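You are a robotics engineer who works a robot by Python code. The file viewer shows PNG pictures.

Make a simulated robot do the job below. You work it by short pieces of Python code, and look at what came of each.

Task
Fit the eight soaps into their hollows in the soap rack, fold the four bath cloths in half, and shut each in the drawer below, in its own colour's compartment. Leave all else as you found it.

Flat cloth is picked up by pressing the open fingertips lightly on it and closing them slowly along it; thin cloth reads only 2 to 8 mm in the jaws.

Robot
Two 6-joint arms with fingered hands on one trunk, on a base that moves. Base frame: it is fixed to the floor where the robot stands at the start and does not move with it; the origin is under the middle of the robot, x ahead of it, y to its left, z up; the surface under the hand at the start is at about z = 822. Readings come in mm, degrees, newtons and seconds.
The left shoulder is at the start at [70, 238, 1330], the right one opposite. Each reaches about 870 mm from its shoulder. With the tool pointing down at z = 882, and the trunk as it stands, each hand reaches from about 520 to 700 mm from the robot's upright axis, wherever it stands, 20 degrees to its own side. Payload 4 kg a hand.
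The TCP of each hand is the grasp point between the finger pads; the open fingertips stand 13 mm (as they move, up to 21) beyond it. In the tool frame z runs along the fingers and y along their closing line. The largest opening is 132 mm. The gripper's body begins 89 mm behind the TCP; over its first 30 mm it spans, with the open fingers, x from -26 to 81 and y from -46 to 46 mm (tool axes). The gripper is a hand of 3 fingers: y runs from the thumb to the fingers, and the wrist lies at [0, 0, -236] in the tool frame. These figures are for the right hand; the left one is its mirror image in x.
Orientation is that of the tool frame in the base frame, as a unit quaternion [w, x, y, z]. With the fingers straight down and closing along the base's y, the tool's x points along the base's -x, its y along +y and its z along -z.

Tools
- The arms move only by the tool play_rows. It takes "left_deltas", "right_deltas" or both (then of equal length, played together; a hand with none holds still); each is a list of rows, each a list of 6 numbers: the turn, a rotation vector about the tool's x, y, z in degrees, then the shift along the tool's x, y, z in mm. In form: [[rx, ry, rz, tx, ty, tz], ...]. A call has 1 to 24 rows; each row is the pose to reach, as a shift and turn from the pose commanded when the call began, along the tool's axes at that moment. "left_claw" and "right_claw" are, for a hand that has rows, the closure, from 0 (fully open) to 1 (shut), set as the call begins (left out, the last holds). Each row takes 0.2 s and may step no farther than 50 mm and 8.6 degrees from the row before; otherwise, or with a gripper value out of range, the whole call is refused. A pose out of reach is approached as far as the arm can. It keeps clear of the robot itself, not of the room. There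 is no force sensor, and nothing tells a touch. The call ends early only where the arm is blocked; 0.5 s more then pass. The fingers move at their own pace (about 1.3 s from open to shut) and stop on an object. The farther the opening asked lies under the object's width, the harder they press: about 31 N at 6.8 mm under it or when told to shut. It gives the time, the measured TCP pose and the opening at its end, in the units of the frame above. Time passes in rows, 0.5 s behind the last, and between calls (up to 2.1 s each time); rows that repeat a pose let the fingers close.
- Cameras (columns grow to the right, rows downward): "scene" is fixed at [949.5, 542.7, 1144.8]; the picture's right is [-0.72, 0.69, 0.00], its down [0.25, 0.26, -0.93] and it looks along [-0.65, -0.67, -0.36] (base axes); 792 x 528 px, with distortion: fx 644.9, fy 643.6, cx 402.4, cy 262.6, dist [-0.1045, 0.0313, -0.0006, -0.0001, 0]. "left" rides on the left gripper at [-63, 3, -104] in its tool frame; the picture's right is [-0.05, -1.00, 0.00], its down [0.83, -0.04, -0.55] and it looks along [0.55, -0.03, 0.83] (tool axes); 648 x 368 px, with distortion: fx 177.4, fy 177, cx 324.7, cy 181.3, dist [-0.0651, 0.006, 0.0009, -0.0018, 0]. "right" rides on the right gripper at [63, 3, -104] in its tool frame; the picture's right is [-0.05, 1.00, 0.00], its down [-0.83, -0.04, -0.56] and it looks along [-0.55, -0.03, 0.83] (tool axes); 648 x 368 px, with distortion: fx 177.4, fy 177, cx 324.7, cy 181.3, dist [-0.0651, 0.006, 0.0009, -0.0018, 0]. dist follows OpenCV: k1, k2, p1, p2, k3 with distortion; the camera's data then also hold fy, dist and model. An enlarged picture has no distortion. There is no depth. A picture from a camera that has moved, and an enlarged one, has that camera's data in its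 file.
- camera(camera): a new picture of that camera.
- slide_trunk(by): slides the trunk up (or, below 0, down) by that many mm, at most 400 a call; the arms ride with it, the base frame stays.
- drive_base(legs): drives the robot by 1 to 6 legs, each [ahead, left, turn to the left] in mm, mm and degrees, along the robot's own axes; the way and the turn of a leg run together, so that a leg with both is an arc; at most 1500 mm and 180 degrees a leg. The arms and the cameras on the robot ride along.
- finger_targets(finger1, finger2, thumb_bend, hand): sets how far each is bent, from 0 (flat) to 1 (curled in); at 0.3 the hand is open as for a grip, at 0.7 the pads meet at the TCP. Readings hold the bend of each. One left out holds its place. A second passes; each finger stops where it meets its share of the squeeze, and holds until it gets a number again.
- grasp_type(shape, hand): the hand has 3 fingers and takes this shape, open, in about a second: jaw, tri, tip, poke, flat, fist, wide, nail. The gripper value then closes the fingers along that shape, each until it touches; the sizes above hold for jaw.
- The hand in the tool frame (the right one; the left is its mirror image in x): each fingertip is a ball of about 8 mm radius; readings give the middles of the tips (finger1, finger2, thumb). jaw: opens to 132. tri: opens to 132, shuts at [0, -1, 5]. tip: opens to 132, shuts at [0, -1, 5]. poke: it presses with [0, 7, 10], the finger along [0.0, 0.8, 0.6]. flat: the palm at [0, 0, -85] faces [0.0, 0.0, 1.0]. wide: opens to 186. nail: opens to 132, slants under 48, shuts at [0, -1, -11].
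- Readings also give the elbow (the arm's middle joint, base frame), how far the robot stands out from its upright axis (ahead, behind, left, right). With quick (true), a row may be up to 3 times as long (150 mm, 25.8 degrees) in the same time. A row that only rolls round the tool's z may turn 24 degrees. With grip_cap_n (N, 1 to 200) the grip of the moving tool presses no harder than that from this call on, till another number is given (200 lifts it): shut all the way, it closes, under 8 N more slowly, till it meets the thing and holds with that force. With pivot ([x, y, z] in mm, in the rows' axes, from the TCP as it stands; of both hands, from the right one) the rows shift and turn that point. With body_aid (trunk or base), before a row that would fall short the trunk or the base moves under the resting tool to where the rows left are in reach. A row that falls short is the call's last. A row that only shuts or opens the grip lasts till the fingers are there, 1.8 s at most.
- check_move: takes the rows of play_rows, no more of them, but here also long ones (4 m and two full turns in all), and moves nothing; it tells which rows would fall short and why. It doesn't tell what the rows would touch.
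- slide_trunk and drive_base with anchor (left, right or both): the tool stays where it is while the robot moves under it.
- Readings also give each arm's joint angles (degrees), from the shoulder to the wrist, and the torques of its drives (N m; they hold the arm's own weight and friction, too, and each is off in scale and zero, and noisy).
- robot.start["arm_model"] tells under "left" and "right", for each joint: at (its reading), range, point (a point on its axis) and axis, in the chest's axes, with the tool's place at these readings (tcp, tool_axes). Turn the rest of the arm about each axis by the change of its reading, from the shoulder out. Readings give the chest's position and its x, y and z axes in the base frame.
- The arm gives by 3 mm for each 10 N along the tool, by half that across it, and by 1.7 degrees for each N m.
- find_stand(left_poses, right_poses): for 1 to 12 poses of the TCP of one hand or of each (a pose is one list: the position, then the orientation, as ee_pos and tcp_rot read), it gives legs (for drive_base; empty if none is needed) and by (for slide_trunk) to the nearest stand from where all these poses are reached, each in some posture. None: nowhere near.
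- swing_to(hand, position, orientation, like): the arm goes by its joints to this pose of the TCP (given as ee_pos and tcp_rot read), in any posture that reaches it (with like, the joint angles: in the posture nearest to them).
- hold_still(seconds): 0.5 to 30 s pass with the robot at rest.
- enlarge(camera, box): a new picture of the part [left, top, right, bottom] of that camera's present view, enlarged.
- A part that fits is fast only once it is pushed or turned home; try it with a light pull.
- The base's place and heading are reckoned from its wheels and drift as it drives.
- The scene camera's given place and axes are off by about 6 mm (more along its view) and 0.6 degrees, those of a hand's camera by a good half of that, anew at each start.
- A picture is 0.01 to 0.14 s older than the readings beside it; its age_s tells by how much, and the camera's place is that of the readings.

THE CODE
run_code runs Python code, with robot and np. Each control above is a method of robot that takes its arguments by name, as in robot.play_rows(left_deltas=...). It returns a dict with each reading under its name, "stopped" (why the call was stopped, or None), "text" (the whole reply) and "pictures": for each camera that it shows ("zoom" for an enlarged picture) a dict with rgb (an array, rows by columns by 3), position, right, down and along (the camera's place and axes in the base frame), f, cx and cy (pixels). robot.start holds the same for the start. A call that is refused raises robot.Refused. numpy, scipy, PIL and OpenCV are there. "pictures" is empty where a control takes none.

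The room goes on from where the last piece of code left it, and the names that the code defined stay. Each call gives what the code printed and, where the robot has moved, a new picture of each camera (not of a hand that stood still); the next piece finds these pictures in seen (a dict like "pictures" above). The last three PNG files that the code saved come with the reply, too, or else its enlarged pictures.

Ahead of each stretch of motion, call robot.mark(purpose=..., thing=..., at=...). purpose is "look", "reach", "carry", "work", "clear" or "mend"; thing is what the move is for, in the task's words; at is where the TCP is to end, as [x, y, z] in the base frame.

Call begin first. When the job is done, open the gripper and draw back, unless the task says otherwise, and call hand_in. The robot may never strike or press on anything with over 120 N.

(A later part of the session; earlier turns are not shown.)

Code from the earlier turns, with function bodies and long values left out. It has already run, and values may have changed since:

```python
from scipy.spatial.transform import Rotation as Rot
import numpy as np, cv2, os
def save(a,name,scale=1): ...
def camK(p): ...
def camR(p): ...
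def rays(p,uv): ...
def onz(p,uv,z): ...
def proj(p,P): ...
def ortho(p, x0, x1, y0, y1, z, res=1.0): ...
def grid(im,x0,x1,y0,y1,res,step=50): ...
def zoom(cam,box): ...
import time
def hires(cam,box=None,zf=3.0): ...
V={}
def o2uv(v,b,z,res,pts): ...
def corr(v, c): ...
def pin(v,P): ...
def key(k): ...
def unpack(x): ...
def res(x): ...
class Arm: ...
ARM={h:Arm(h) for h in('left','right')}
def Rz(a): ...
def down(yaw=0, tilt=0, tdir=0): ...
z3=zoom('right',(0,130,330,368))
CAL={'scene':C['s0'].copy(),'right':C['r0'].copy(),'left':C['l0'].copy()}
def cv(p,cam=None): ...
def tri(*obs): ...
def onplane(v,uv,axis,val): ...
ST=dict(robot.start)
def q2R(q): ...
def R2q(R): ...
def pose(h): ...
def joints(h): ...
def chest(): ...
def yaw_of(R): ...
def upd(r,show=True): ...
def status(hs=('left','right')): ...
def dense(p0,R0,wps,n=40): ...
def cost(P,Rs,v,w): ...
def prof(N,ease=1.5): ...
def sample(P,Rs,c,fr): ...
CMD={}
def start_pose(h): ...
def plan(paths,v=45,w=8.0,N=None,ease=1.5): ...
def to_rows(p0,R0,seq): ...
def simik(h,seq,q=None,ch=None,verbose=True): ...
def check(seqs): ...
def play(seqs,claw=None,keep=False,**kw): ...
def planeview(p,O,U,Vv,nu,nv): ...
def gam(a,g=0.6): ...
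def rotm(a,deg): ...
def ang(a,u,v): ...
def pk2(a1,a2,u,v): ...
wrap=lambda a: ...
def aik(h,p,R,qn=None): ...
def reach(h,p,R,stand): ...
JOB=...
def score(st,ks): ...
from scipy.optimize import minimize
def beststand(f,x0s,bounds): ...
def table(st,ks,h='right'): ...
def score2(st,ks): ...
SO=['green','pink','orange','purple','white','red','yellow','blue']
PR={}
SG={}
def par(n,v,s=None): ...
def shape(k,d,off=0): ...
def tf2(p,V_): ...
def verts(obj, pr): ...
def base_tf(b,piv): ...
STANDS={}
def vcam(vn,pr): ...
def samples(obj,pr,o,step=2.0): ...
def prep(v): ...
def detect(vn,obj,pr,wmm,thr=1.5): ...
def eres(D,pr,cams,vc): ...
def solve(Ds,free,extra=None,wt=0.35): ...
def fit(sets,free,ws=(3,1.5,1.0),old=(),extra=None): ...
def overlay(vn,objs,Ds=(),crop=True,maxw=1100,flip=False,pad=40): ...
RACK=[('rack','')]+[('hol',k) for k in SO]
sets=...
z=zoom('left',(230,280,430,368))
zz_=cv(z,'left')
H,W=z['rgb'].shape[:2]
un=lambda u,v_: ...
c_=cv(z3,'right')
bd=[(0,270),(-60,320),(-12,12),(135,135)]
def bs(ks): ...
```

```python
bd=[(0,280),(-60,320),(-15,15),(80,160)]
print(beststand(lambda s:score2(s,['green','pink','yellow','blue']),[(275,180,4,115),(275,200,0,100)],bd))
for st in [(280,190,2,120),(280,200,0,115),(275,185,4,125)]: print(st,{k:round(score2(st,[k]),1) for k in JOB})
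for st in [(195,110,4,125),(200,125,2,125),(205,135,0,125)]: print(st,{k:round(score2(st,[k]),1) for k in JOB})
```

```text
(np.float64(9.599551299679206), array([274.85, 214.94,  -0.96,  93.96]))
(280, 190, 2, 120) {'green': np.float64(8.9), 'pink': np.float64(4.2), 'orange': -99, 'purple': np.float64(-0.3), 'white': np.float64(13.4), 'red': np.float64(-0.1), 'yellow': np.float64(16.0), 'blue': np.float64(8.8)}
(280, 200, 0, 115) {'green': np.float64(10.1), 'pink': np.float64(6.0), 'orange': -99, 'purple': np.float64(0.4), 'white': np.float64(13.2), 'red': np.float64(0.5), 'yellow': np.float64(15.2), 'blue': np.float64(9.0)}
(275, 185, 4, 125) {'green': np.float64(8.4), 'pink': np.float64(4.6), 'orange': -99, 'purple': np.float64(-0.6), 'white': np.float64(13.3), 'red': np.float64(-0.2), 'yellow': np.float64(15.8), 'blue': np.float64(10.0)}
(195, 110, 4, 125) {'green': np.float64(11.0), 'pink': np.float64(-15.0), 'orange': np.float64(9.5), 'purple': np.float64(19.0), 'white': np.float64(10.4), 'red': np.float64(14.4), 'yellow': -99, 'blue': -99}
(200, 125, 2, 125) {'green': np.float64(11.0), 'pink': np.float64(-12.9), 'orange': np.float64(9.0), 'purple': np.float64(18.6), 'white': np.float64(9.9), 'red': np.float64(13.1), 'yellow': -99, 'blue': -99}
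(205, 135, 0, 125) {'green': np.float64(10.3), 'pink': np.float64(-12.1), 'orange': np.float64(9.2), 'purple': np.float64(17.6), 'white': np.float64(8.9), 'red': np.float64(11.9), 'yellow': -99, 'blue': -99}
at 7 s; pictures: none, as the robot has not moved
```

```python
robot.mark(purpose='reach',thing='the soaps',at=[826,86,1038])
r=upd(robot.slide_trunk(by=110)); status()
r=upd(robot.drive_base(legs=[[207,136,0]])); status()
print(r['text'][:200], list(r['pictures']))
```

```text
left [248.8 295.5 995.9] yaw 155.0 z [ 0.11  0.   -0.99] gap 131.8 q [-38.   39.  142.2  26.7 -90.7 -85.3]
right [ 619.7  -49.9 1038.6] yaw -0.1 z [-0. -0. -1.] gap 132.0 q [ 46.9 -20.   50.5 -13.7 -99.1 -77.2]
t 8.7 base [-2.0, -0.8, -0.1] chest z 1439.0
left [457.8 431.3 996. ] yaw 155.1 z [ 0.11 -0.   -0.99] gap 131.8 q [-37.8  39.1 142.1  26.9 -90.8 -85.2]
right [ 827.3   85.2 1038.8] yaw 0.0 z [-0. -0. -1.] gap 132.0 q [ 47.1 -20.   50.4 -13.7 -99.1 -77.2]
t 11.0 base [205.0, 134.8, -0.1] chest z 1437.1
time_s: 11.0
left_ee_pos: [457.8, 431.3, 996.0]
left_tcp_rot: [-0.011, 0.975, -0.216, 0.052]
left_finger_gap: 131.8
left_shape: jaw
left_bend: [0.3, 0.3, 0.3]
left_fingertips: [[-12.3, 73.9, 5.6], [11 []
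at 11 s; pictures: scene, right, left
```

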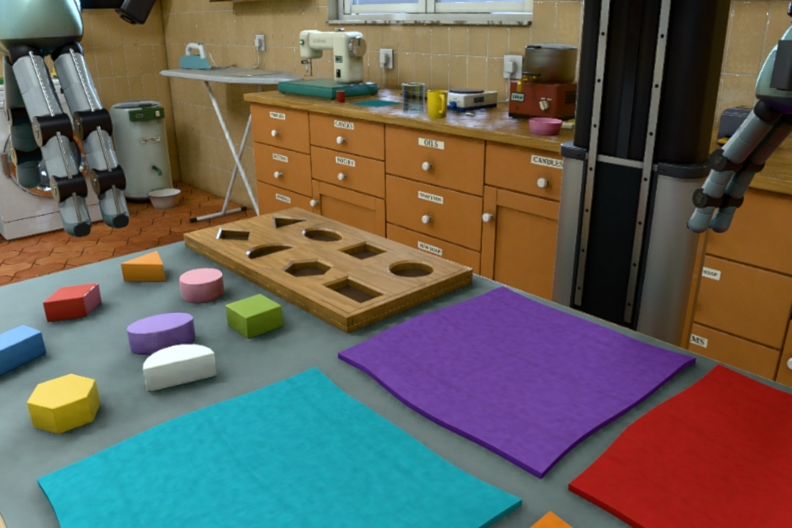

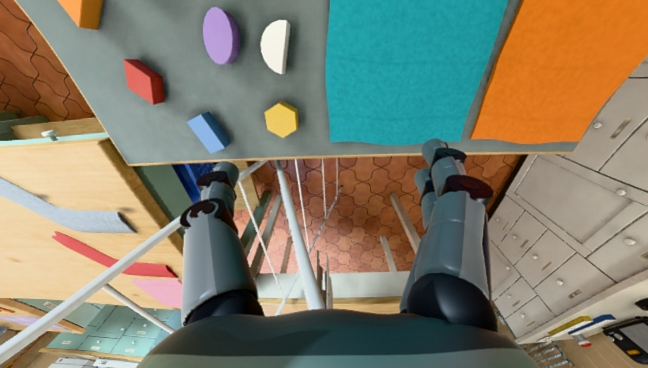

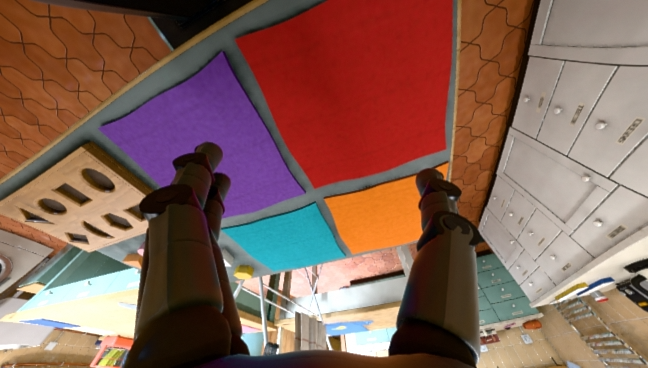

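```python
CUR='A'; STANDS['A']=ST['robot x, y, heading'][:2]; par('st_A',[0,0,0],[4,4,.5])
def grab(name,cam,pts=None,zf=4.0,box=None,pad=8):
    if pts is not None:
        p=robot.camera(camera=cam)['pictures'][cam]; uv=proj(p,pts); box=(*(uv.min(0)-pad),*(uv.max(0)+pad))
    v=hires(cam,box,zf); V[name]=v
    if cam!='scene':
        v['stand']=CUR; par('vw_'+name,np.zeros(6),[.06,.06,.06,.3,.3,.3]); v['tcp']=pose(cam)
    return v
def allv(objs): return np.concatenate([verts(o,PR) for o in objs])
grab('s1','scene',allv(RACK),5.0)
so=[('soap',k) for k in('red','purple','white','yellow','blue')]
grab('r1','right',allv(so),4.0); grab('l2','left',allv(RACK),4.0)
par('vw_r0',np.zeros(6),[.06,.06,.06,.3,.3,.3]); par('vw_l0',np.zeros(6),[.06,.06,.06,.3,.3,.3])
_=fit({'r1':so},['st_A'],ws=(7,4,2)); print(PR['st_A'])
save(overlay('r1',so),'a.png'); save(overlay('l2',RACK),'b.png')
```

```text
r1 n 497 median |e| mm 0.41 in0.5 0.60
[ 3.34 -0.34 -0.27]
at 11 s; pictures: a.png, b.png
```

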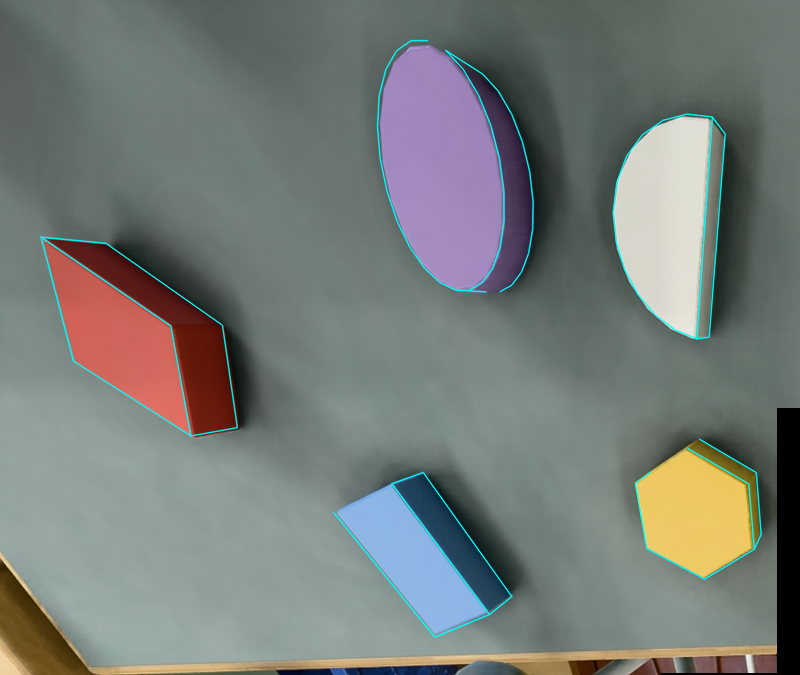

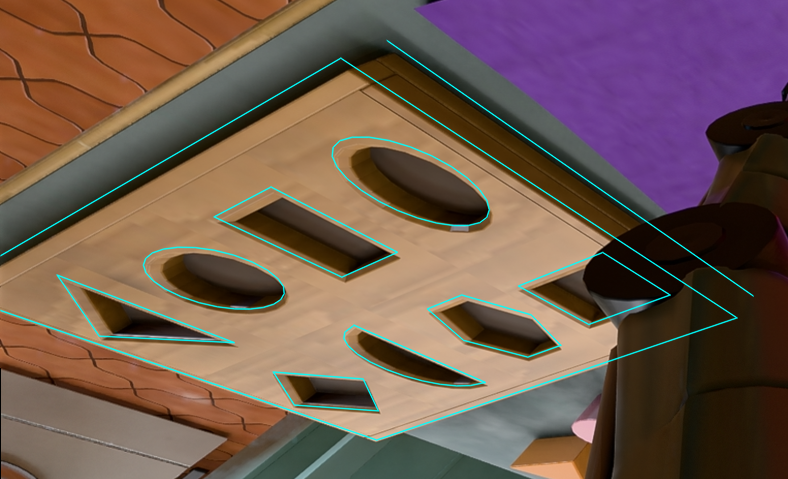

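```python
def loose(vn,objs,ws=(10,6,3,1.5)):
    n='vw_'+vn; keep=SG[n]; SG[n]=(np.zeros(6),np.array([.5,.5,.5,8,8,8.]))
    Ds,_=fit({vn:objs},[n],ws=ws); print(vn,'loose',PR[n]); SG[n]=keep; return Ds
Dl=loose('l2',RACK); Dr=loose('r1',so,(3,1.5,1))
save(overlay('l2',RACK),'b.png')
sets.update(s1=RACK,r1=so,l2=RACK)
sets['s0']=[('soap',k) for k in SO]
Dall=[D for vn in('s0','s1','r0','l0') for o in sets[vn] for D in [detect(vn,o,PR,1.5)] if D]+Dl+Dr
free=list(PR); t=time.time(); solve(Dall,free)
Dall,sd=fit(sets,free,ws=(1.2,)); print(time.time()-t)
for n in free: print(n,PR[n],sd[n].round(1))
```

```text
l2 n 802 median |e| mm 0.23 in0.5 0.74
l2 loose [-0.06  0.18 -0.06  4.7  -5.09 -6.76]
r1 n 497 median |e| mm 0.15 in0.5 0.80
r1 loose [ 0.01  0.09  0.01  0.6   1.19 -2.48]
s0 n 800 median |e| mm 0.16 in0.5 0.99
r0 n 1041 median |e| mm 0.09 in0.5 0.91
l0 n 518 median |e| mm 0.20 in0.5 0.94
s1 n 937 median |e| mm 0.10 in0.5 0.96
r1 n 493 median |e| mm 0.11 in0.5 0.94
l2 n 796 median |e| mm 0.18 in0.5 0.77
35.41505217552185
cam_scene [0.04 0.08 0.29 2.86 1.78 3.95] [0.  0.1 0.1 1.7 1.  2.2]
cam_right [ 0.17 -0.49 -0.3   0.47  0.61 -0.62] [0.1 0.1 0.1 1.2 1.2 1. ]
cam_left [-0.22  0.03 -0.15  3.18 -3.4   5.24] [0.1 0.1 0.1 0.7 0.8 1.2]
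zt [822.96] [0.9]
hr [18.91] [0.2]
hs [24.24] [0.1]
mouth [4.32] [0.1]
rack [ 456.68 -137.02   -0.7 ] [1.1 1.5 0.1]
racksz [101.81 195.47] [0.3 0.7]
dim_green [44.83] [0.2]
pos_green [622.26 -28.78  -0.91] [1.1 1.2 0.6]
hol_green [-46.49  46.47   0.  ] [0.3 0.4 0. ]
dim_pink [25.8] [0.1]
pos_pink [ 622.92 -148.38    2.95] [1.3 1.6 6.7]
hol_pink [-46.54 140.44  -0.  ] [0.3 0.6 0. ]
dim_orange [57.95] [0.4]
pos_orange [ 647.28 -252.21  -16.73] [1.5 1.9 0.4]
hol_orange [ -46.41 -140.49  -90.  ] [0.3 0.6 0. ]
dim_purple [33.75 20.75] [0.2 0.2]
pos_purple [716.14 -59.7  -15.2 ] [1.4 1.4 0.8]
hol_purple [-46.6  -47.02  90.  ] [0.3 0.5 0. ]
dim_white [32.61] [0.2]
pos_white [ 737.89   29.22 -105.55] [1.3 1.3 0.5]
hol_white [ 46.7  -33.99 -90.  ] [0.4 0.3 0. ]
dim_red [35.15 24.69] [0.2 0.2]
pos_red [ 758.79 -209.66   11.43] [1.7 1.8 0.5]
hol_red [  46.73 -141.12   90.  ] [0.3 0.6 0. ]
dim_yellow [28.83] [0.1]
pos_yellow [837.26   7.14  -3.31] [1.6 1.4 0.8]
hol_yellow [46.98 46.61 90.  ] [0.3 0.4 0. ]
dim_blue [32.9  16.88] [0.2 0.1]
pos_blue [ 852.35 -130.95   18.27] [1.8 1.7 0.4]
hol_blue [ 47.14 140.27  90.  ] [0.3 0.6 0. ]
st_A [ 0.51 -1.45 -0.16] [1.  1.1 0.1]
vw_r1 [-0.01 -0.03 -0.02 -0.04  0.12 -0.14] [0.1 0.1 0.1 0.3 0.3 0.3]
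vw_l2 [-0.01  0.01 -0.    0.02  0.   -0.04] [0.1 0.1 0.1 0.3 0.3 0.3]
vw_r0 [ 0.02  0.    0.    0.05 -0.1   0.14] [0.1 0.1 0.1 0.3 0.3 0.3]
vw_l0 [-0.   -0.   -0.01  0.05 -0.08  0.09] [0.1 0.1 0.1 0.3 0.3 0.3]
at 11 s; pictures: b.png
```

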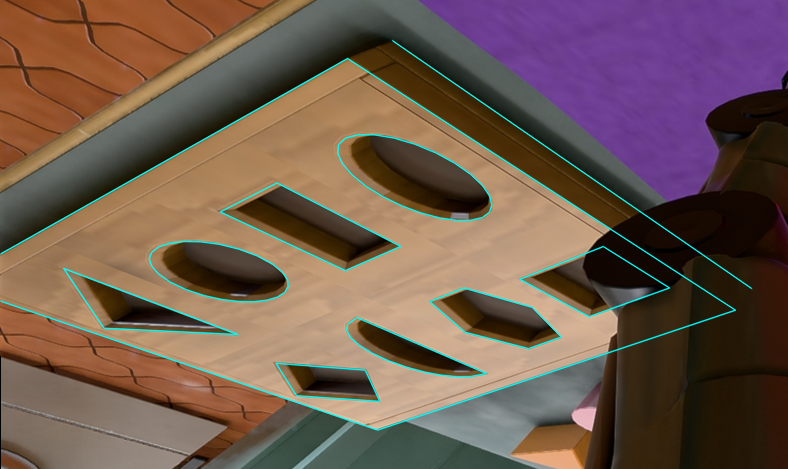

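```python
for c in CAL: CAL[c]=PR['cam_'+c].copy()
def w2o(p,R=None):
    # true world -> the robot's reckoned frame at this stand
    Rb,t=base_tf(PR['st_'+CUR],STANDS[CUR]); q=Rb.T@(np.array(p,float)-t)
    return q if R is None else (q,Rb.T@R)
def o2w(p,R=None):
    Rb,t=base_tf(PR['st_'+CUR],STANDS[CUR]); q=Rb@np.array(p,float)+t
    return q if R is None else (q,Rb@R)
# grasp in the soap's own frame: point, tool yaw relative to the soap's yaw, width in the jaws
GR=dict(white=((16.3,0),90,32.6))
def grasp_pose(k,z):
    (gx,gy),dy,w=GR[k]; P=PR['pos_'+k]; xy=tf2(P,np.array([[gx,gy]]))[0]; R=down(P[2]+dy)
    return w2o(np.r_[xy,z]+R@[0,0.5,0],R)
p,R=grasp_pose('white',884); print(p,yaw_of(R))
pl=plan({'right':[(p+[8,6,45],R),(p,R)]}); simik('right',pl['right'])
robot.mark(purpose='reach',thing='white half-round soap',at=p.tolist())
r=play(pl,claw={'right':1-48/132}); print(ST['right_fingertips'],ST['right_bend'])
```

```text
[733.47  16.92 884.  ] -15.384514356987726
right n 7 ik err 0.0 margins [ 88.   3.  50. 149.  16.  96.] max step 6 end q [ 22. -14.  65. -13. -88. -69.]
STOPPED: stopped in row 3 (right hand): the arm was blocked; the commanded pose is now the measured one
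[[12.5, 50.8, 4.4], [-11.5, 51.0, 5.4], [0.1, -57.3, 3.5]] [0.44, 0.44, 0.39]
at 12 s; pictures: scene, right
```

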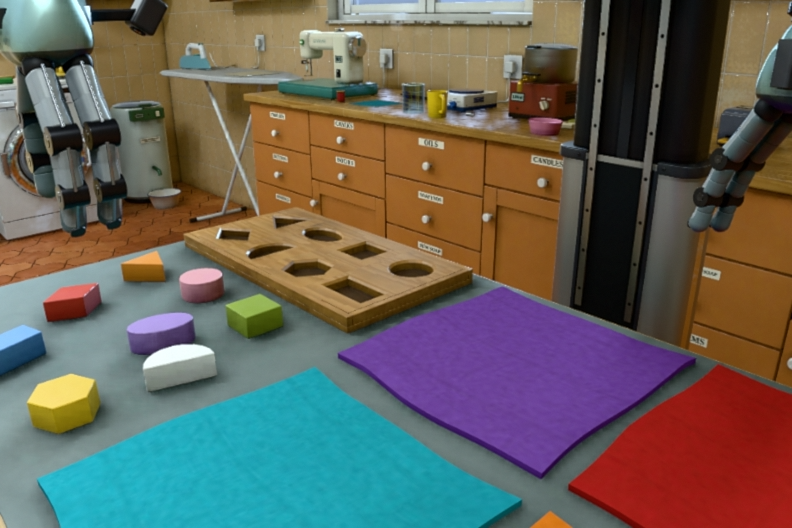

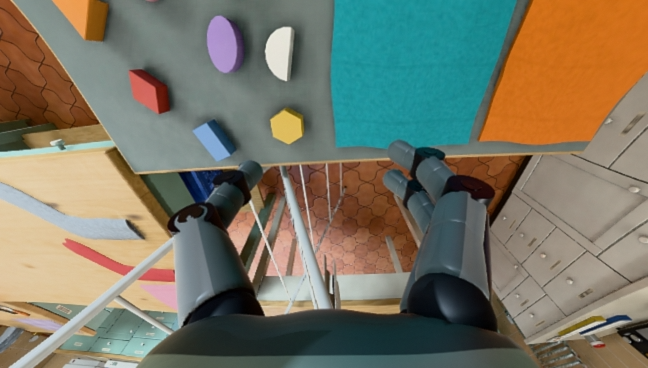

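```python
print(r['text']); 
q=joints('right')
for p_,R_ in pl['right']:
    cp,cR=chest(); q,e=ARM['right'].ik(cR.T@(p_-cp),cR.T@R_,q); print(p_,q.round(1))
z=zoom('scene',(0,0,260,250)); z=zoom('left',(60,230,460,368)); z=zoom('right',(0,150,400,368))
```

```text
time_s: 11.8
left_ee_pos: [456.1, 431.1, 996.9]
left_tcp_rot: [-0.011, 0.975, -0.216, 0.052]
left_finger_gap: 131.8
left_shape: jaw
left_bend: [0.3, 0.3, 0.3]
left_fingertips: [[-12.3, 73.9, 5.6], [11.6, 74.0, 5.4], [0.1, -75.5, 4.3]]
left_joint angles: [-37.8, 39.2, 0.0, 142.1, 26.9, -90.8, -85.2]
left_joint torques: [-1.2, 5.16, -0.33, 5.62, -0.05, 0.1, -0.06]
left_elbow: [147.4, 572.1, 1226.3]
right_ee_pos: [819.4, 78.2, 1030.4]
right_tcp_rot: [-0.001, 0.012, 1.0, -0.004]
right_finger_gap: 95.2
right_shape: jaw
right_bend: [0.44, 0.44, 0.39]
right_fingertips: [[12.5, 50.8, 4.4], [-11.5, 51.0, 5.4], [0.1, -57.3, 3.5]]
right_joint angles: [44.6, -19.7, 0.0, 53.3, -14.4, -99.4, -76.7]
right_joint torques: [17.56, -9.14, -0.1, 5.3, 0.11, -0.03, 0.02]
right_elbow: [505.7, 4.5, 1242.6]
right hand out of reach, approached as far as the arm can: row 2 (row 2: the arm would meet the robot's body; short by 25.0 mm and 2.0 degrees)
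right joints allow a turn about the tool's z of: [240.0, -90.0]
trunk travel left (down, up): [-885.0, 55.0]
robot x, y, heading: [204.9, 134.8, -0.1]
stands out: [657.0, 262.0, 519.0, 306.0]
chest position: [208.9, 135.6, 1438.9]
chest axes: [[1.0, 0.0018, -0.002], [-0.0018, 1.0, -0.0012], [0.0019, 0.0012, 1.0]]
stopped in row 3 (right hand): the arm was blocked; the commanded pose is now the measured one
[ 819.02   79.19 1028.21] [ 45.7 -19.6  50.6 -13.8 -98.1 -76. ]
[ 802.47   67.18 1007.03] [ 40.2 -19.1  56.5 -14.7 -98.3 -74.9]
[781.77  52.17 980.56] [ 34.  -18.3  62.3 -15.3 -97.7 -73.3]
[761.08  37.15 954.08] [ 28.5 -17.2  66.8 -15.2 -96.3 -71.3]
[741.13  22.67 927.11] [ 23.7 -15.9  69.8 -14.5 -94.2 -69.1]
[736.03  18.84 898.37] [ 22.8 -14.8  66.1 -13.6 -89.7 -68.6]
[733.47  16.92 884.  ] [ 22.6 -14.2  64.  -13.1 -87.3 -68.3]
at 13 s; pictures: 106_zoom.png, 107_zoom.png, 108_zoom.png
```

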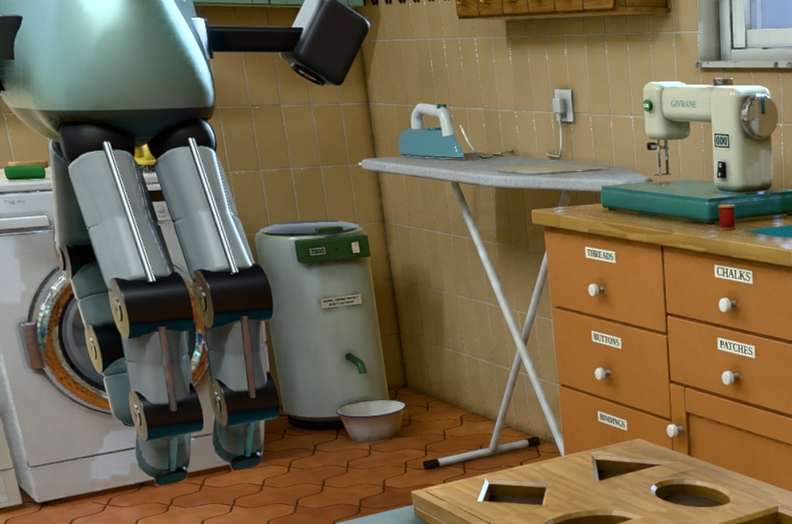

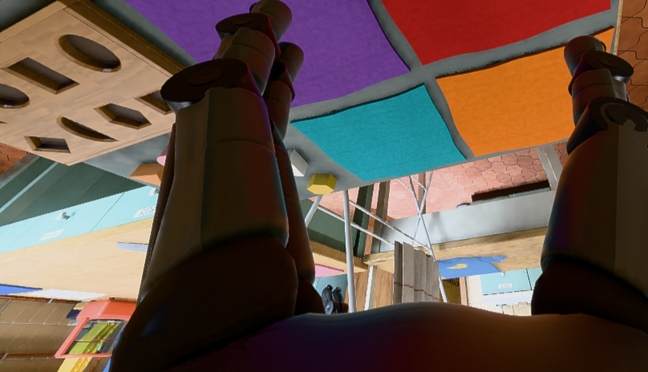

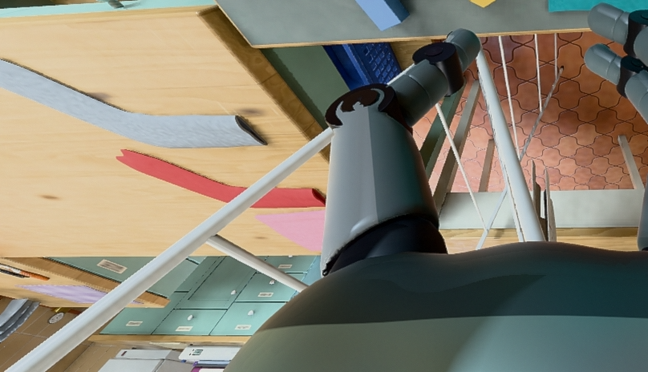

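```python
import re
def probe(h,qs):
    cp,cR=chest(); seq=[]
    for q in qs:
        p,R=ARM[h].fk(np.array(q,float)); seq.append((cp+cR@p,cR@R))
    r=robot.check_move(**{h+'_deltas':to_rows(*pose(h),seq)}); return r['text']
q0=joints('right'); LIM={}
for j1,j4 in [(60,40),(45,50),(35,60),(25,65),(15,70),(5,80),(-10,90),(-25,105),(-35,113),(-50,115)]:
    j2s=np.arange(4,-24,-1.5)
    qs=[[q0[0]+3,-5,*q0[2:]],[j1,8,j4,0,-(j1+j4),-77]]+[[j1,j2,j4,0,-(j1+j4),-77] for j2 in j2s]
    t=probe('right',qs); m=re.search(r'fall short: row (\d+)',t)
    k=int(m.group(1)) if m else None
    LIM[j1]=j2s[k-4] if k and k>3 else None
    print(j1,k,LIM[j1],t[:170].replace('\n',' ') if (not k or k<=3) else re.search(r'\(row[^;]*',t).group(0))
save(np.zeros((8,8,3)),'a.png')
```

```text
60 None None every row is in reach right fingertips at the last pose, as now bent (base frame): [[818.0, 201.0, 1126.0], [842.0, 204.0, 1126.0], [839.0, 133.0, 1112.0]]
45 20 -20.0 (row 20: the arm would meet the robot's body
35 18 -17.0 (row 18: the arm would meet the robot's body
25 15 -12.5 (row 15: the arm would meet the robot's body
15 14 -11.0 (row 14: the arm would meet the robot's body
5 14 -11.0 (row 14: the arm would meet the robot's body
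-10 14 -11.0 (row 14: the arm would meet the robot's body
-25 14 -11.0 (row 14: the arm would meet the robot's body
-35 13 -9.5 (row 13: the arm would meet the robot's body
-50 15 -12.5 (row 15: the arm would meet the robot's body
at 13 s; pictures: scene, right, a.png
```

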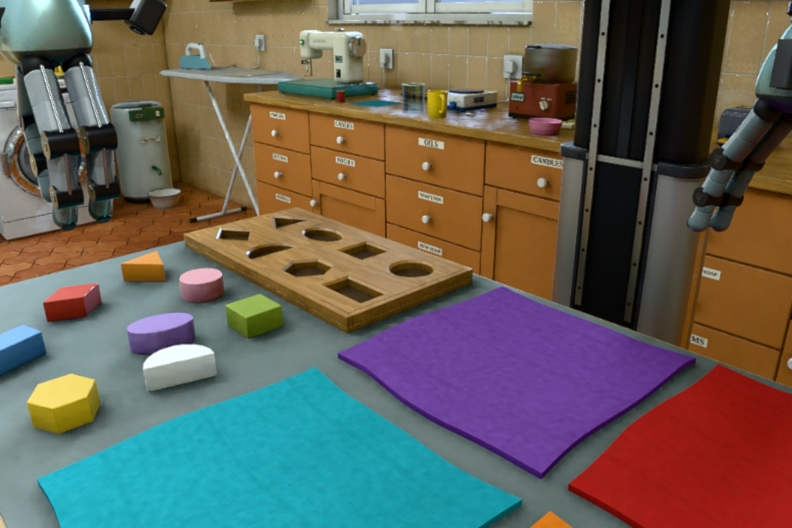

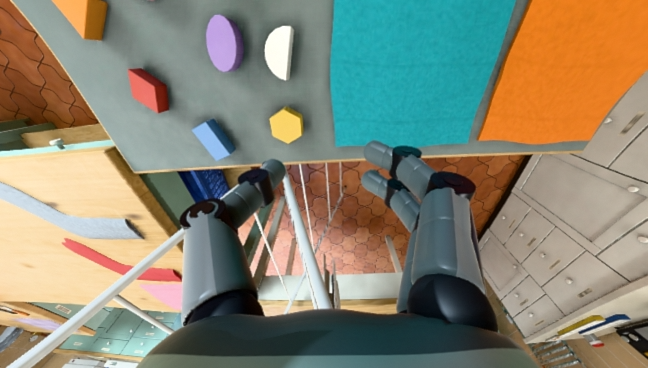

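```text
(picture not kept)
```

```python
def j2lim(j1): return np.interp(j1,[-50,-35,-25,15,25,35,45,55],[-11.5,-9.5,-11,-11,-12.5,-17,-20,-23])
def _margin(s,q):
    m=np.minimum(q-s.rng[:,0],s.rng[:,1]-q); m[1]=min(m[1],q[1]-j2lim(q[0])); return m
Arm.margin=_margin
print({k:round(float(score2((205,135,0,110),[k])),1) for k in JOB})
bd=[(0,285),(-60,325),(-15,15),(60,160)]
for ks in(['white','green','pink','yellow','blue'],['white','yellow','blue'],['green','pink']):
    m,st=beststand(lambda s:score2(s,ks),[(280,240,0,100),(270,230,4,100)],bd); print(ks,m,st,{k:round(float(score2(st,[k])),1) for k in JOB})
```

```text
{'green': -2.3, 'pink': -27.8, 'orange': 5.8, 'purple': 5.8, 'white': -2.5, 'red': 14.6, 'yellow': -99.0, 'blue': -99.0}
['white', 'green', 'pink', 'yellow', 'blue'] 7.4380886663504615 [277.65 231.42   0.53 110.91] {'green': 7.4, 'pink': 8.0, 'orange': -99.0, 'purple': -12.8, 'white': 7.4, 'red': -99.0, 'yellow': 12.6, 'blue': 7.4}
['white', 'yellow', 'blue'] 10.67024740614923 [284.75 209.51   9.29 154.55] {'green': 3.3, 'pink': 6.9, 'orange': -15.2, 'purple': -5.1, 'white': 10.7, 'red': 0.9, 'yellow': 17.6, 'blue': 10.7}
['green', 'pink'] 19.32389188139456 [213.63 321.12  -6.46 159.99] {'green': 19.3, 'pink': 19.4, 'orange': -99.0, 'purple': 7.9, 'white': 7.7, 'red': -99.0, 'yellow': -99.0, 'blue': -99.0}
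at 13 s; pictures: none, as the robot has not moved
```

```python
def refresh():
    r=robot.camera(camera='scene'); 
    if 'right_ee_pos' in r: ST.update({k:v for k,v in r.items() if k not in('pictures','text','stopped')})
    return r
def ok(seqs,verbose=False):
    n=len(next(iter(seqs.values()))); idx=np.unique(np.linspace(0,n-1,min(n,24)).round().astype(int))
    r=robot.check_move(**{h+'_deltas':to_rows(*start_pose(h),[s[i] for i in idx]) for h,s in seqs.items()})
    good='fall short' not in r['text']
    if not good or verbose: print(r['text'][:600])
    return good
def go(paths,claw=None,v=45,w=8.3,N=None,ease=1.5,keep=False,dry=False,**kw):
    pl=plan(paths,v,w,N,ease)
    for h in pl: simik(h,pl[h])
    if not ok(pl): raise RuntimeError('path not in reach')
    if dry: return pl
    r=play(pl,claw,keep,**kw)
    if r.get('stopped') or 'out of reach' in r['text']: print(r['text'][-900:]); raise RuntimeError('stopped')
    return r
r=refresh(); print(list(r)[:8],ST['right_finger_gap'],ST['right_fingertips'],ST['right_bend'])
GR['purple']=((0,0),0,40.5)
p,R=grasp_pose('purple',884); print(p,yaw_of(R))
robot.mark(purpose='reach',thing='purple oval soap',at=p.tolist())
r=go({'right':[((790,20,1005),down(-5)),(p+[6,4,35],R),(p,R)]},claw={'right':1-54/132}); print(ST['right_fingertips'],ST['right_bend'])
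```

```text
['stopped', 'text', 'taken', 'pictures'] 95.2 [[12.5, 50.8, 4.4], [-11.5, 51.0, 5.4], [0.1, -57.3, 3.5]] [0.44, 0.44, 0.39]
[716.3  -56.34 884.  ] -15.03684586206162
right n 7 ik err 0.0 margins [ 84.   1.  54. 150.  13.  94.] max step 8 end q [ 18.  -6.  73.  -6. -91. -73.]
right at [715.6 -55.2 885.1] err [-0.7  1.1  1.1] [ 0.1 -0.1 -0.1] gap 54.0
[[11.7, 34.6, 4.3], [-12.4, 35.0, 5.3], [-0.4, -35.9, 3.4]] [0.54, 0.54, 0.54]
at 15 s; pictures: scene, right
```

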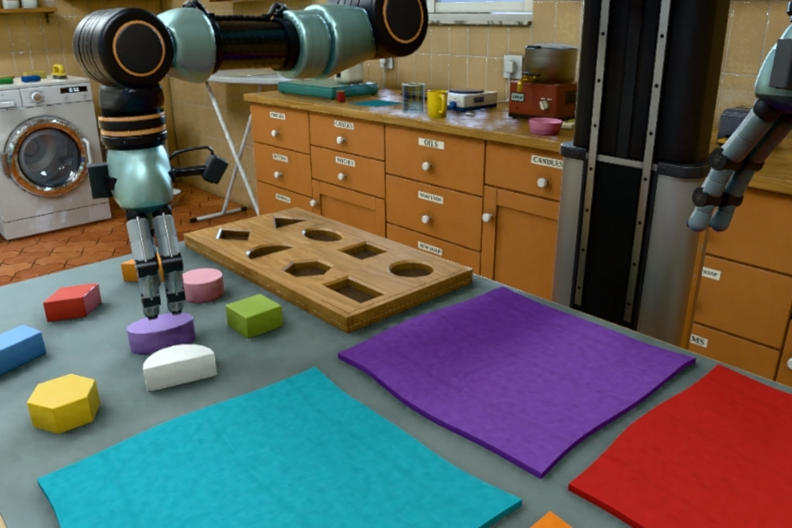

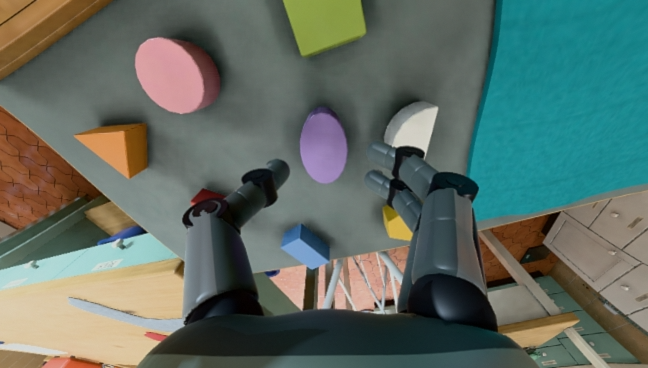

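```python
def circles(im,v,P,rad=8,col=(255,255,0)):
    for c in P:
        d=c-v['position']; L=np.linalg.norm(d); d/=L; a=np.cross(d,[.3,.5,.8]); a/=np.linalg.norm(a); b=np.cross(d,a); t=np.linspace(0,2*np.pi,40)[:,None]
        uv=pin(v,c+rad*(np.cos(t)*a+np.sin(t)*b))[0]; cv2.polylines(im,[(uv*16).astype(np.int32)],True,col,1,cv2.LINE_AA,4)
    return im
def tips_w(h):
    p,R=o2w(*pose(h)); return p+np.array(ST[h+'_fingertips'])@R.T
def crop(im,v,P,pad=30,maxw=1000,maxh=800):
    a=pin(v,P)[0]; l,t=np.maximum(a.min(0)-pad,0).astype(int); r,b=(a.max(0)+pad).astype(int); im=im[t:b,l:r]
    s=min(1,maxw/im.shape[1],maxh/im.shape[0]); return cv2.resize(im,None,fx=s,fy=s,interpolation=cv2.INTER_AREA) if s<1 else im
def draw(vn,objs,h=None):
    v=vcam(vn,PR); im=v['rgb'].copy()
    for o in objs:
        X=verts(o,PR); uv,Pc=pin(v,X); S=samples(o,PR,v['position'])
        for i,j in {(int(a),int(b)) for a,b in S[:,:2]}:
            if min(Pc[i,2],Pc[j,2])>10: cv2.line(im,tuple((uv[i]*16).astype(int).tolist()),tuple((uv[j]*16).astype(int).tolist()),(0,255,255),1,cv2.LINE_AA,4)
    if h: circles(im,v,tips_w(h))
    return im,v
so2=[('soap',k) for k in('purple','pink','orange','green','white','blue')]
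grab('r2','right',box=(60,0,460,280),zf=3.5)
grab('s2','scene',np.r_[tips_w('right'),tips_w('right')+[0,0,50],verts(('soap','purple'),PR)],6.0)
p,R=pose('right'); print('mount',R.T@(V['r2']['position']-p)); p,R=V['r1']['tcp']; print(R.T@(V['r1']['position']-p))
D2=loose('r2',so2,(4,2,1))
im,v=draw('s2',[('soap','purple')],'right'); save(im,'b.png')
PR['vw_r2'][:]=0
free=list(PR); sd=solve(Dall+D2,free); Dall+=D2
for n in ['cam_right','cam_scene','st_A','zt','hs','hr','pos_purple','vw_r2']: print(n,PR[n],sd[n].round(1))
im,v=draw('r2',so2,'right'); save(crop(im,v,np.r_[tips_w('right'),verts(('soap','purple'),PR),verts(('soap','white'),PR)],120),'a.png')
```

```text
mount [  62.79    3.57 -103.  ]
[  62.91    4.19 -102.97]
r2 n 549 median |e| mm 0.09 in0.5 0.95
r2 loose [ 0.04  0.01 -0.03 -0.31  0.44 -1.46]
cam_right [ 0.16 -0.46 -0.35 -0.51  1.6  -1.03] [0.1 0.1 0.1 1.1 1.1 0.9]
cam_scene [0.05 0.03 0.27 2.84 1.75 2.51] [0.  0.1 0.1 1.6 0.9 1.8]
st_A [ 0.46 -1.26 -0.14] [0.7 0.9 0.1]
zt [822.75] [0.9]
hs [24.28] [0.1]
hr [18.95] [0.2]
pos_purple [716.95 -60.6  -15.11] [1.3 1.3 0.6]
vw_r2 [-0.01 -0.04 -0.03 -0.12  0.22 -0.47] [0.1 0.  0.  0.3 0.3 0.3]
at 15 s; pictures: b.png, a.png
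```

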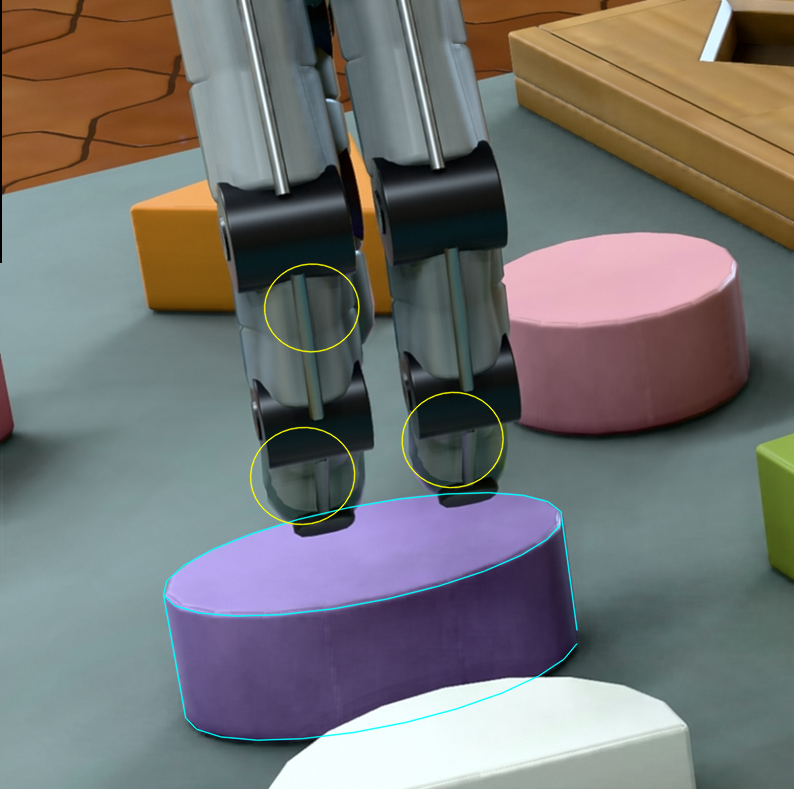

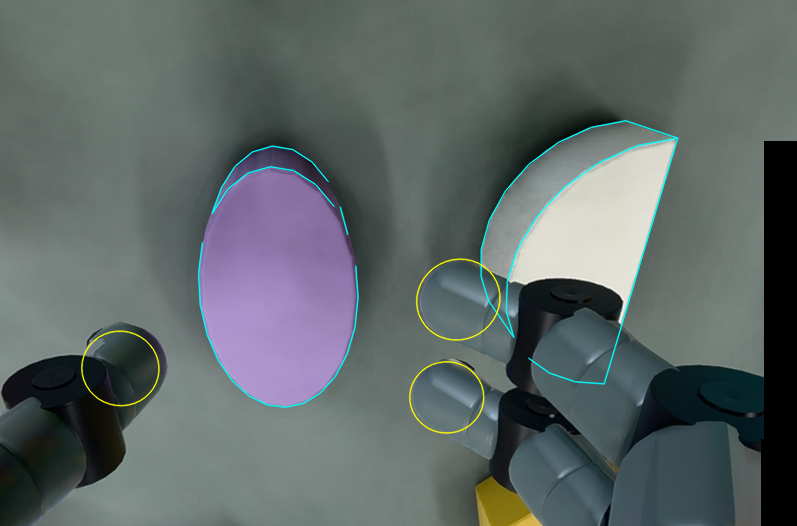

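```python
for vn,hh,tc in [('r0','right',(np.array(robot.start['right_ee_pos']),q2R(robot.start['right_tcp_rot']))),('r1','right',V['r1']['tcp']),('r2','right',V['r2']['tcp']),('l0','left',(np.array(robot.start['left_ee_pos']),q2R(robot.start['left_tcp_rot']))),('l2','left',V['l2']['tcp'])]:
    print(vn,tc[1].T@(V[vn]['position']-tc[0]),np.degrees(Rot.from_matrix(tc[1].T@camR(V[vn])).as_rotvec()))
def ztop(): return PR['zt'][0]+PR['hs'][0]
def hold(h,n): return {h:[start_pose(h)]*n}
p,R=grasp_pose('purple',ztop()-1.3); print(p)
robot.mark(purpose='reach',thing='purple oval soap',at=p.tolist())
r=go({'right':[(p,R)]},v=18,keep=True)
r=play(hold('right',1),claw={'right':1},keep=True,grip_cap_n=12); print(ST['right_fingertips'],ST['time_s'])
```

```text
r0 [  63.51    1.76 -104.88] [-25.98 -27.27  90.03]
r1 [  62.91    4.19 -102.97] [-26.03 -27.17  90.01]
r2 [  62.79    3.57 -103.  ] [-26.01 -27.21  90.1 ]
l0 [ -63.49    4.89 -102.94] [-25.85  27.2  -90.06]
l2 [ -63.7     2.65 -103.36] [-25.85  27.31 -90.03]
[717.11 -57.57 845.72]
right n 4 ik err 0.0 margins [ 84.   5.  62. 158.  25.  99.] max step 3 end q [ 19.  -5.  64.  -5. -84. -73.]
right at [717.7 -58.1 844.1] err [ 0.6 -0.5 -1.6] [0.1 0.1 0.3] gap 54.0
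right at [717.5 -58.4 844.1] err [ 0.4 -0.8 -1.6] [0.1 0.1 0.3] gap 37.8
[[12.6, 26.3, 5.8], [-12.4, 25.6, 4.9], [0.4, -27.2, 3.5]] 17.7
at 18 s; pictures: scene, right
```

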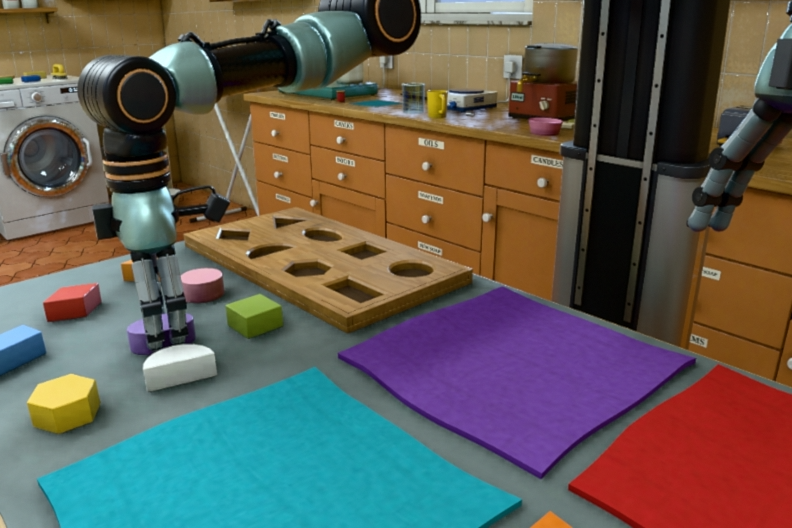

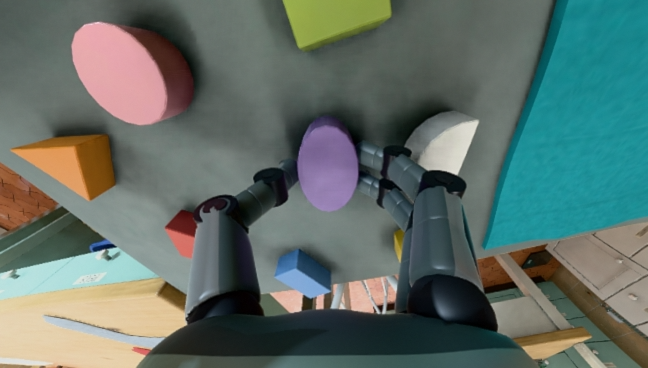

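```python
MT={'right':(np.array([63.1,3.1,-103.7]),Rot.from_rotvec(np.radians([-26.0,-27.22,90.05])).as_matrix()),'left':(np.array([-63.3,3.2,-103.6]),Rot.from_rotvec(np.radians([-25.9,27.24,-90.05])).as_matrix())}
MS={'left':[],'right':[]}
def rawpose(h): return np.array(ST[h+'_ee_pos'],float),q2R(ST[h+'_tcp_rot'])
FINE={}; PIC={}
def fine(h):
    p=robot.camera(camera=h)['pictures'][h]; PIC[h]=p; U,_,Vt=np.linalg.svd(camR(p)); Rc=U@Vt
    R=Rc@MT[h][1].T; FINE[h]=(ST['time_s'],np.array(p['position'])-R@MT[h][0],R)
    pr,Rr=rawpose(h); MS[h].append(np.r_[R.T@(p['position']-pr),np.degrees(Rot.from_matrix(Rr.T@Rc).as_rotvec())])
    return FINE[h][1:]
def pose(h):
    if h not in FINE or FINE[h][0]!=ST['time_s']: fine(h)
    return FINE[h][1].copy(),FINE[h][2].copy()
print(pose('right')[0],CMD['right'][0]); CMD.clear()
def hollow(k):
    H=PR['hol_'+k]; xy=tf2(PR['rack'],H[None,:2])[0]; return xy,PR['rack'][2]+H[2]
SYM=dict(green=90,pink=1e-3,orange=120,purple=180,white=360,red=180,yellow=60,blue=180)
def near_yaw(k,y,ref): s=SYM[k]; return y+s*np.round((ref-y)/s)
def place_pose(k,soap,tcp,ztop_,turn=0):
    # soap: x,y,yaw,ztop(,tilts) in the world with the hand at tcp (world); gives the hand's pose that puts it over its hollow
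    xy,yw=hollow(k); d=near_yaw(k,yw,soap[2]+turn)-soap[2]; Rd=Rz(d)
    if len(soap)>4: Rd=Rd@Rot.from_rotvec(-np.radians([soap[4],soap[5],0])).as_matrix()
    return w2o(np.r_[xy,ztop_]+Rd@(tcp[0]-[soap[0],soap[1],soap[3]]),Rd@tcp[1])
def zrack(): return PR['zt'][0]+PR['hr'][0]
HELD={}
def carry(k,turn,thing,lift=52,via=None):
    p0,R0=pose('right'); tcp=o2w(p0,R0); soap=np.r_[PR['pos_'+k],ztop()]
    p,R=place_pose(k,soap,tcp,zrack()+PR['hs'][0]+9,turn)
    HELD[k]=(soap,tcp); d=p-p0; d[2]=0; L=np.linalg.norm(d); u=d/L
    rv=Rot.from_matrix(R@R0.T).as_rotvec(); Rm=lambda s:Rot.from_rotvec(rv*s).as_matrix()@R0
    wps=[(p0+[0,0,20],R0),(p0+u*12+[0,0,lift-12],Rm(.04)),(p0+u*50+[0,0,lift],Rm(.2))]+([(np.r_[via,p0[2]+lift],Rm(.55))] if via is not None else [])+[(np.r_[(p-u*35)[:2],p0[2]+lift],Rm(.9)),(p+[0,0,10]-u*6,Rm(1)),(p,R)]
    robot.mark(purpose='carry',thing=thing,at=p.tolist())
    return go({'right':wps},v=42)
r=carry('purple',-75,'purple oval soap'); print(ST['right_fingertips'])
```

```text
[717.   -58.8  843.81] [717.11 -57.57 845.72]
right n 12 ik err 0.0 margins [ 26.   6.  21. 144.  17.  99.] max step 12 end q [-40.  26. 121.  20. -78.  14.]
right at [ 409.68 -184.12  873.  ] err [ 0.4 -0.8  1.2] [0.3 0.  0.2] gap 36.8
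[[12.6, 26.3, 5.8], [-12.4, 25.6, 4.9], [0.4, -27.2, 3.5]]
at 21 s; pictures: scene, right
```

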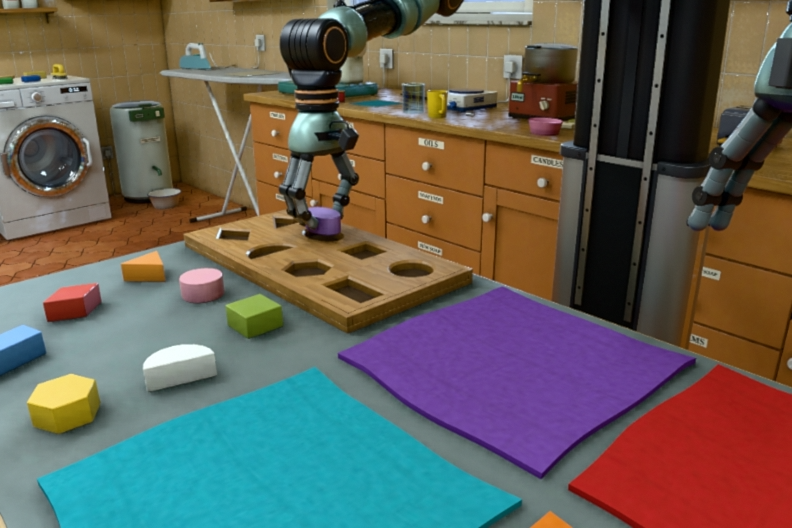

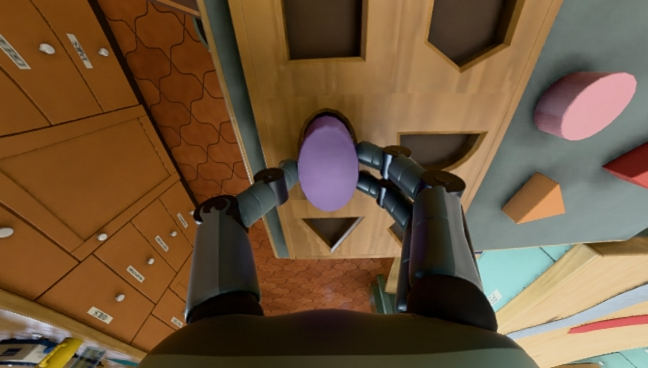

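```python
NV=[2]
def fingermask(vn,h):
    v=vcam(vn,PR); m=np.zeros(v['rgb'].shape[:2],np.uint8); p,R=o2w(*pose(h)); T=np.array(ST[h+'_fingertips'])
    for t in T:
        sg=np.sign(t[1]-T[:,1].mean()+1e-6); 
        chain=[t,t+[0,sg*13,-17],np.array([t[0],sg*max(abs(t[1])+22,52),-42]),np.array([t[0],sg*34,-92])]
        for a,b,rad in zip(chain[:-1],chain[1:],(10,13,16)):
            for s in np.linspace(0,1,8):
                c=p+R@(a*(1-s)+b*s); uv,Pc=pin(v,c)
                if Pc[0,2]>15: cv2.circle(m,tuple(uv[0].astype(int).tolist()),int(min(2000,rad*v['f']/Pc[0,2]*np.linalg.norm(Pc)/Pc[0,2])),1,-1)
    return m
def measure_held(k,others=(),glob=False):
    NV[0]+=1; rn,sn='r%d'%NV[0],'s%d'%NV[0]
    soap,tcp=HELD[k]; p,R=o2w(*pose('right')); Rd=R@tcp[1].T; c=p+Rd@(np.array([soap[0],soap[1],soap[3]])-tcp[0])
    nm='held_'+k; par(nm,[c[0],c[1],soap[2]+np.degrees(np.arctan2(Rd[1,0],Rd[0,0])),c[2],0,0],[3,3,.01 if k=='pink' else 4,1.0,1.5,1.5]); o=('free',k,nm); pred=PR[nm].copy()
    grab(rn,'right',box=(190,0,560,275),zf=3.0); grab(sn,'scene',verts(o,PR),6.0,pad=14)
    V[rn]['mask']=fingermask(rn,'right')
    objs=[x for x in RACK if x[1]!=k and x[1] not in DONE]+list(others)
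    D=loose(rn,objs,(3,1.5,1))
    if glob:
        PR['vw_'+rn][:]=0; fr=[n for n in PR if not n.startswith('held')]; sd=solve(Dall+D,fr); Dall.extend(D)
        for n in ['cam_right','cam_scene','st_'+CUR,'zt','rack','vw_'+rn]: print(n,PR[n],sd[n].round(1))
    Dh,sd=fit({rn:[o],sn:[o]},[nm],ws=(3,1.5,1))
    xy,yw=hollow(k); H=PR[nm]
    print('held',H,'pred',pred,'sd',sd[nm].round(1)); print('off hollow',H[:2]-xy,'yaw %.1f'%(H[2]-near_yaw(k,yw,H[2])),'bottom over rack %.1f'%(H[3]-PR['hs'][0]-zrack()))
    im,v=draw(rn,objs+[o,('hol',k)],'right'); a=crop(im,v,np.r_[verts(o,PR),tips_w('right')],110,520,520)
    im,v=draw(sn,[o,('hol',k)],'right'); b=crop(im,v,np.r_[verts(o,PR),verts(('hol',k),PR)],60,520,520)
    save(side(a,b),'a.png'); return rn
def side(*ims):
    h=max(i.shape[0] for i in ims); return np.concatenate([np.pad(i,((0,h-i.shape[0]),(0,4),(0,0))) for i in ims],1)
DONE=[]
rn=measure_held('purple',[('soap','pink'),('soap','orange')],glob=True)
```

```text
r3 n 459 median |e| mm 0.30 in0.5 0.60
r3 loose [ 0.24  0.24 -0.22 -1.3  -0.33 -0.25]
cam_right [ 0.17 -0.49 -0.37 -1.92  1.86 -1.3 ] [0.1 0.1 0.1 0.6 0.8 0.8]
cam_scene [0.05 0.01 0.27 2.47 1.43 1.68] [0.  0.1 0.  1.4 0.9 1.5]
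st_A [ 0.84 -1.46 -0.1 ] [0.6 0.8 0.1]
zt [822.6] [0.9]
rack [ 456.64 -140.15   -0.63] [0.7 0.8 0.1]
vw_r3 [ 0.02  0.02 -0.04 -0.04 -0.08 -0.04] [0.1 0.1 0.1 0.3 0.3 0.3]
r3 n 38 median |e| mm 0.13 in0.5 0.87
s3 n 60 median |e| mm 0.26 in0.5 0.77
held [ 409.44 -186.25  -90.39  875.49   -0.29    0.79] pred [ 410.06 -185.71  -90.43  876.21    0.      0.  ] sd [0.3 0.4 1.1 0.3 0.6 0.9]
off hollow [0.1 0.5] yaw 0.2 bottom over rack 9.4
at 21 s; pictures: a.png
```

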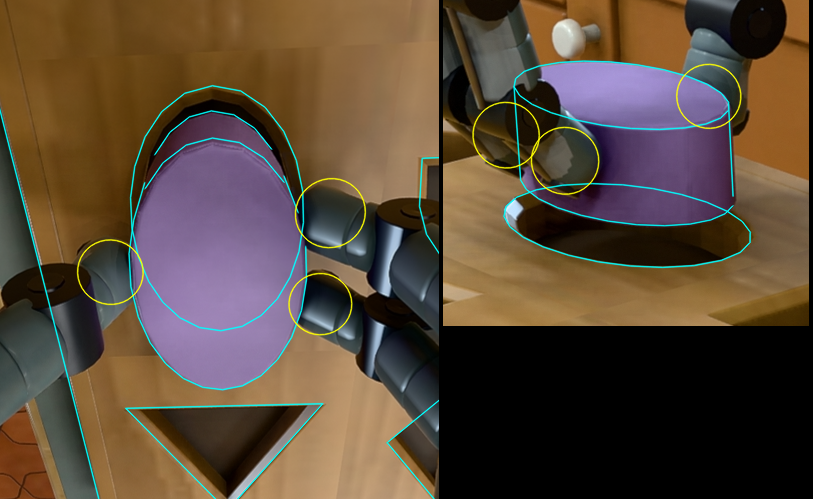

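```python
def fingermask(vn,h):
    v=vcam(vn,PR); m=np.zeros(v['rgb'].shape[:2],np.uint8); p,R=o2w(*pose(h)); T=np.array(ST[h+'_fingertips'])
    for t in T:
        sg=np.sign(t[1]-T[:,1].mean()+1e-6); 
        chain=[t+[0,sg*2,0],t+[0,sg*16,-13],np.array([t[0],sg*max(abs(t[1])+30,58),-36]),np.array([t[0],sg*38,-92])]
        for a,b,rad in zip(chain[:-1],chain[1:],(8.5,11,13)):
            for s in np.linspace(0,1,8):
                c=p+R@(a*(1-s)+b*s); uv,Pc=pin(v,c)
                if Pc[0,2]>15: cv2.circle(m,tuple(uv[0].astype(int).tolist()),int(min(2000,rad*v['f']/Pc[0,2])),1,-1)
    return m
V['r3']['mask']=fingermask('r3','right')
objs=[x for x in RACK if x[1]!='purple']+[('soap','pink'),('soap','orange')]
D3,_=fit({'r3':objs},['vw_r3'],ws=(1.5,1)); print(PR['vw_r3'])
o=('free','purple','held_purple')
Dh,sd=fit({'r3':[o],'s3':[o]},['held_purple'],ws=(2,1)); print(PR['held_purple'],hollow('purple'))
im,v=draw('r3',objs+[o]); im[V['r3']['mask']>0,0]+=40
for D in D3+Dh:
    if D['vn']=='r3':
        for u in D['uv']: cv2.circle(im,tuple(u.round().astype(int).tolist()),1,(255,0,0),-1)
save(im,'a.png')
```

```text
r3 n 513 median |e| mm 0.25 in0.5 0.76
[ 0.02 -0.   -0.02  0.   -0.21 -0.19]
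r3 n 47 median |e| mm 0.08 in0.5 0.91
s3 n 61 median |e| mm 0.23 in0.5 0.79
[ 409.46 -186.11  -90.47  875.5    -0.27    0.81] (array([ 409.34, -186.75]), np.float64(89.36894763275757))
at 21 s; pictures: a.png
```

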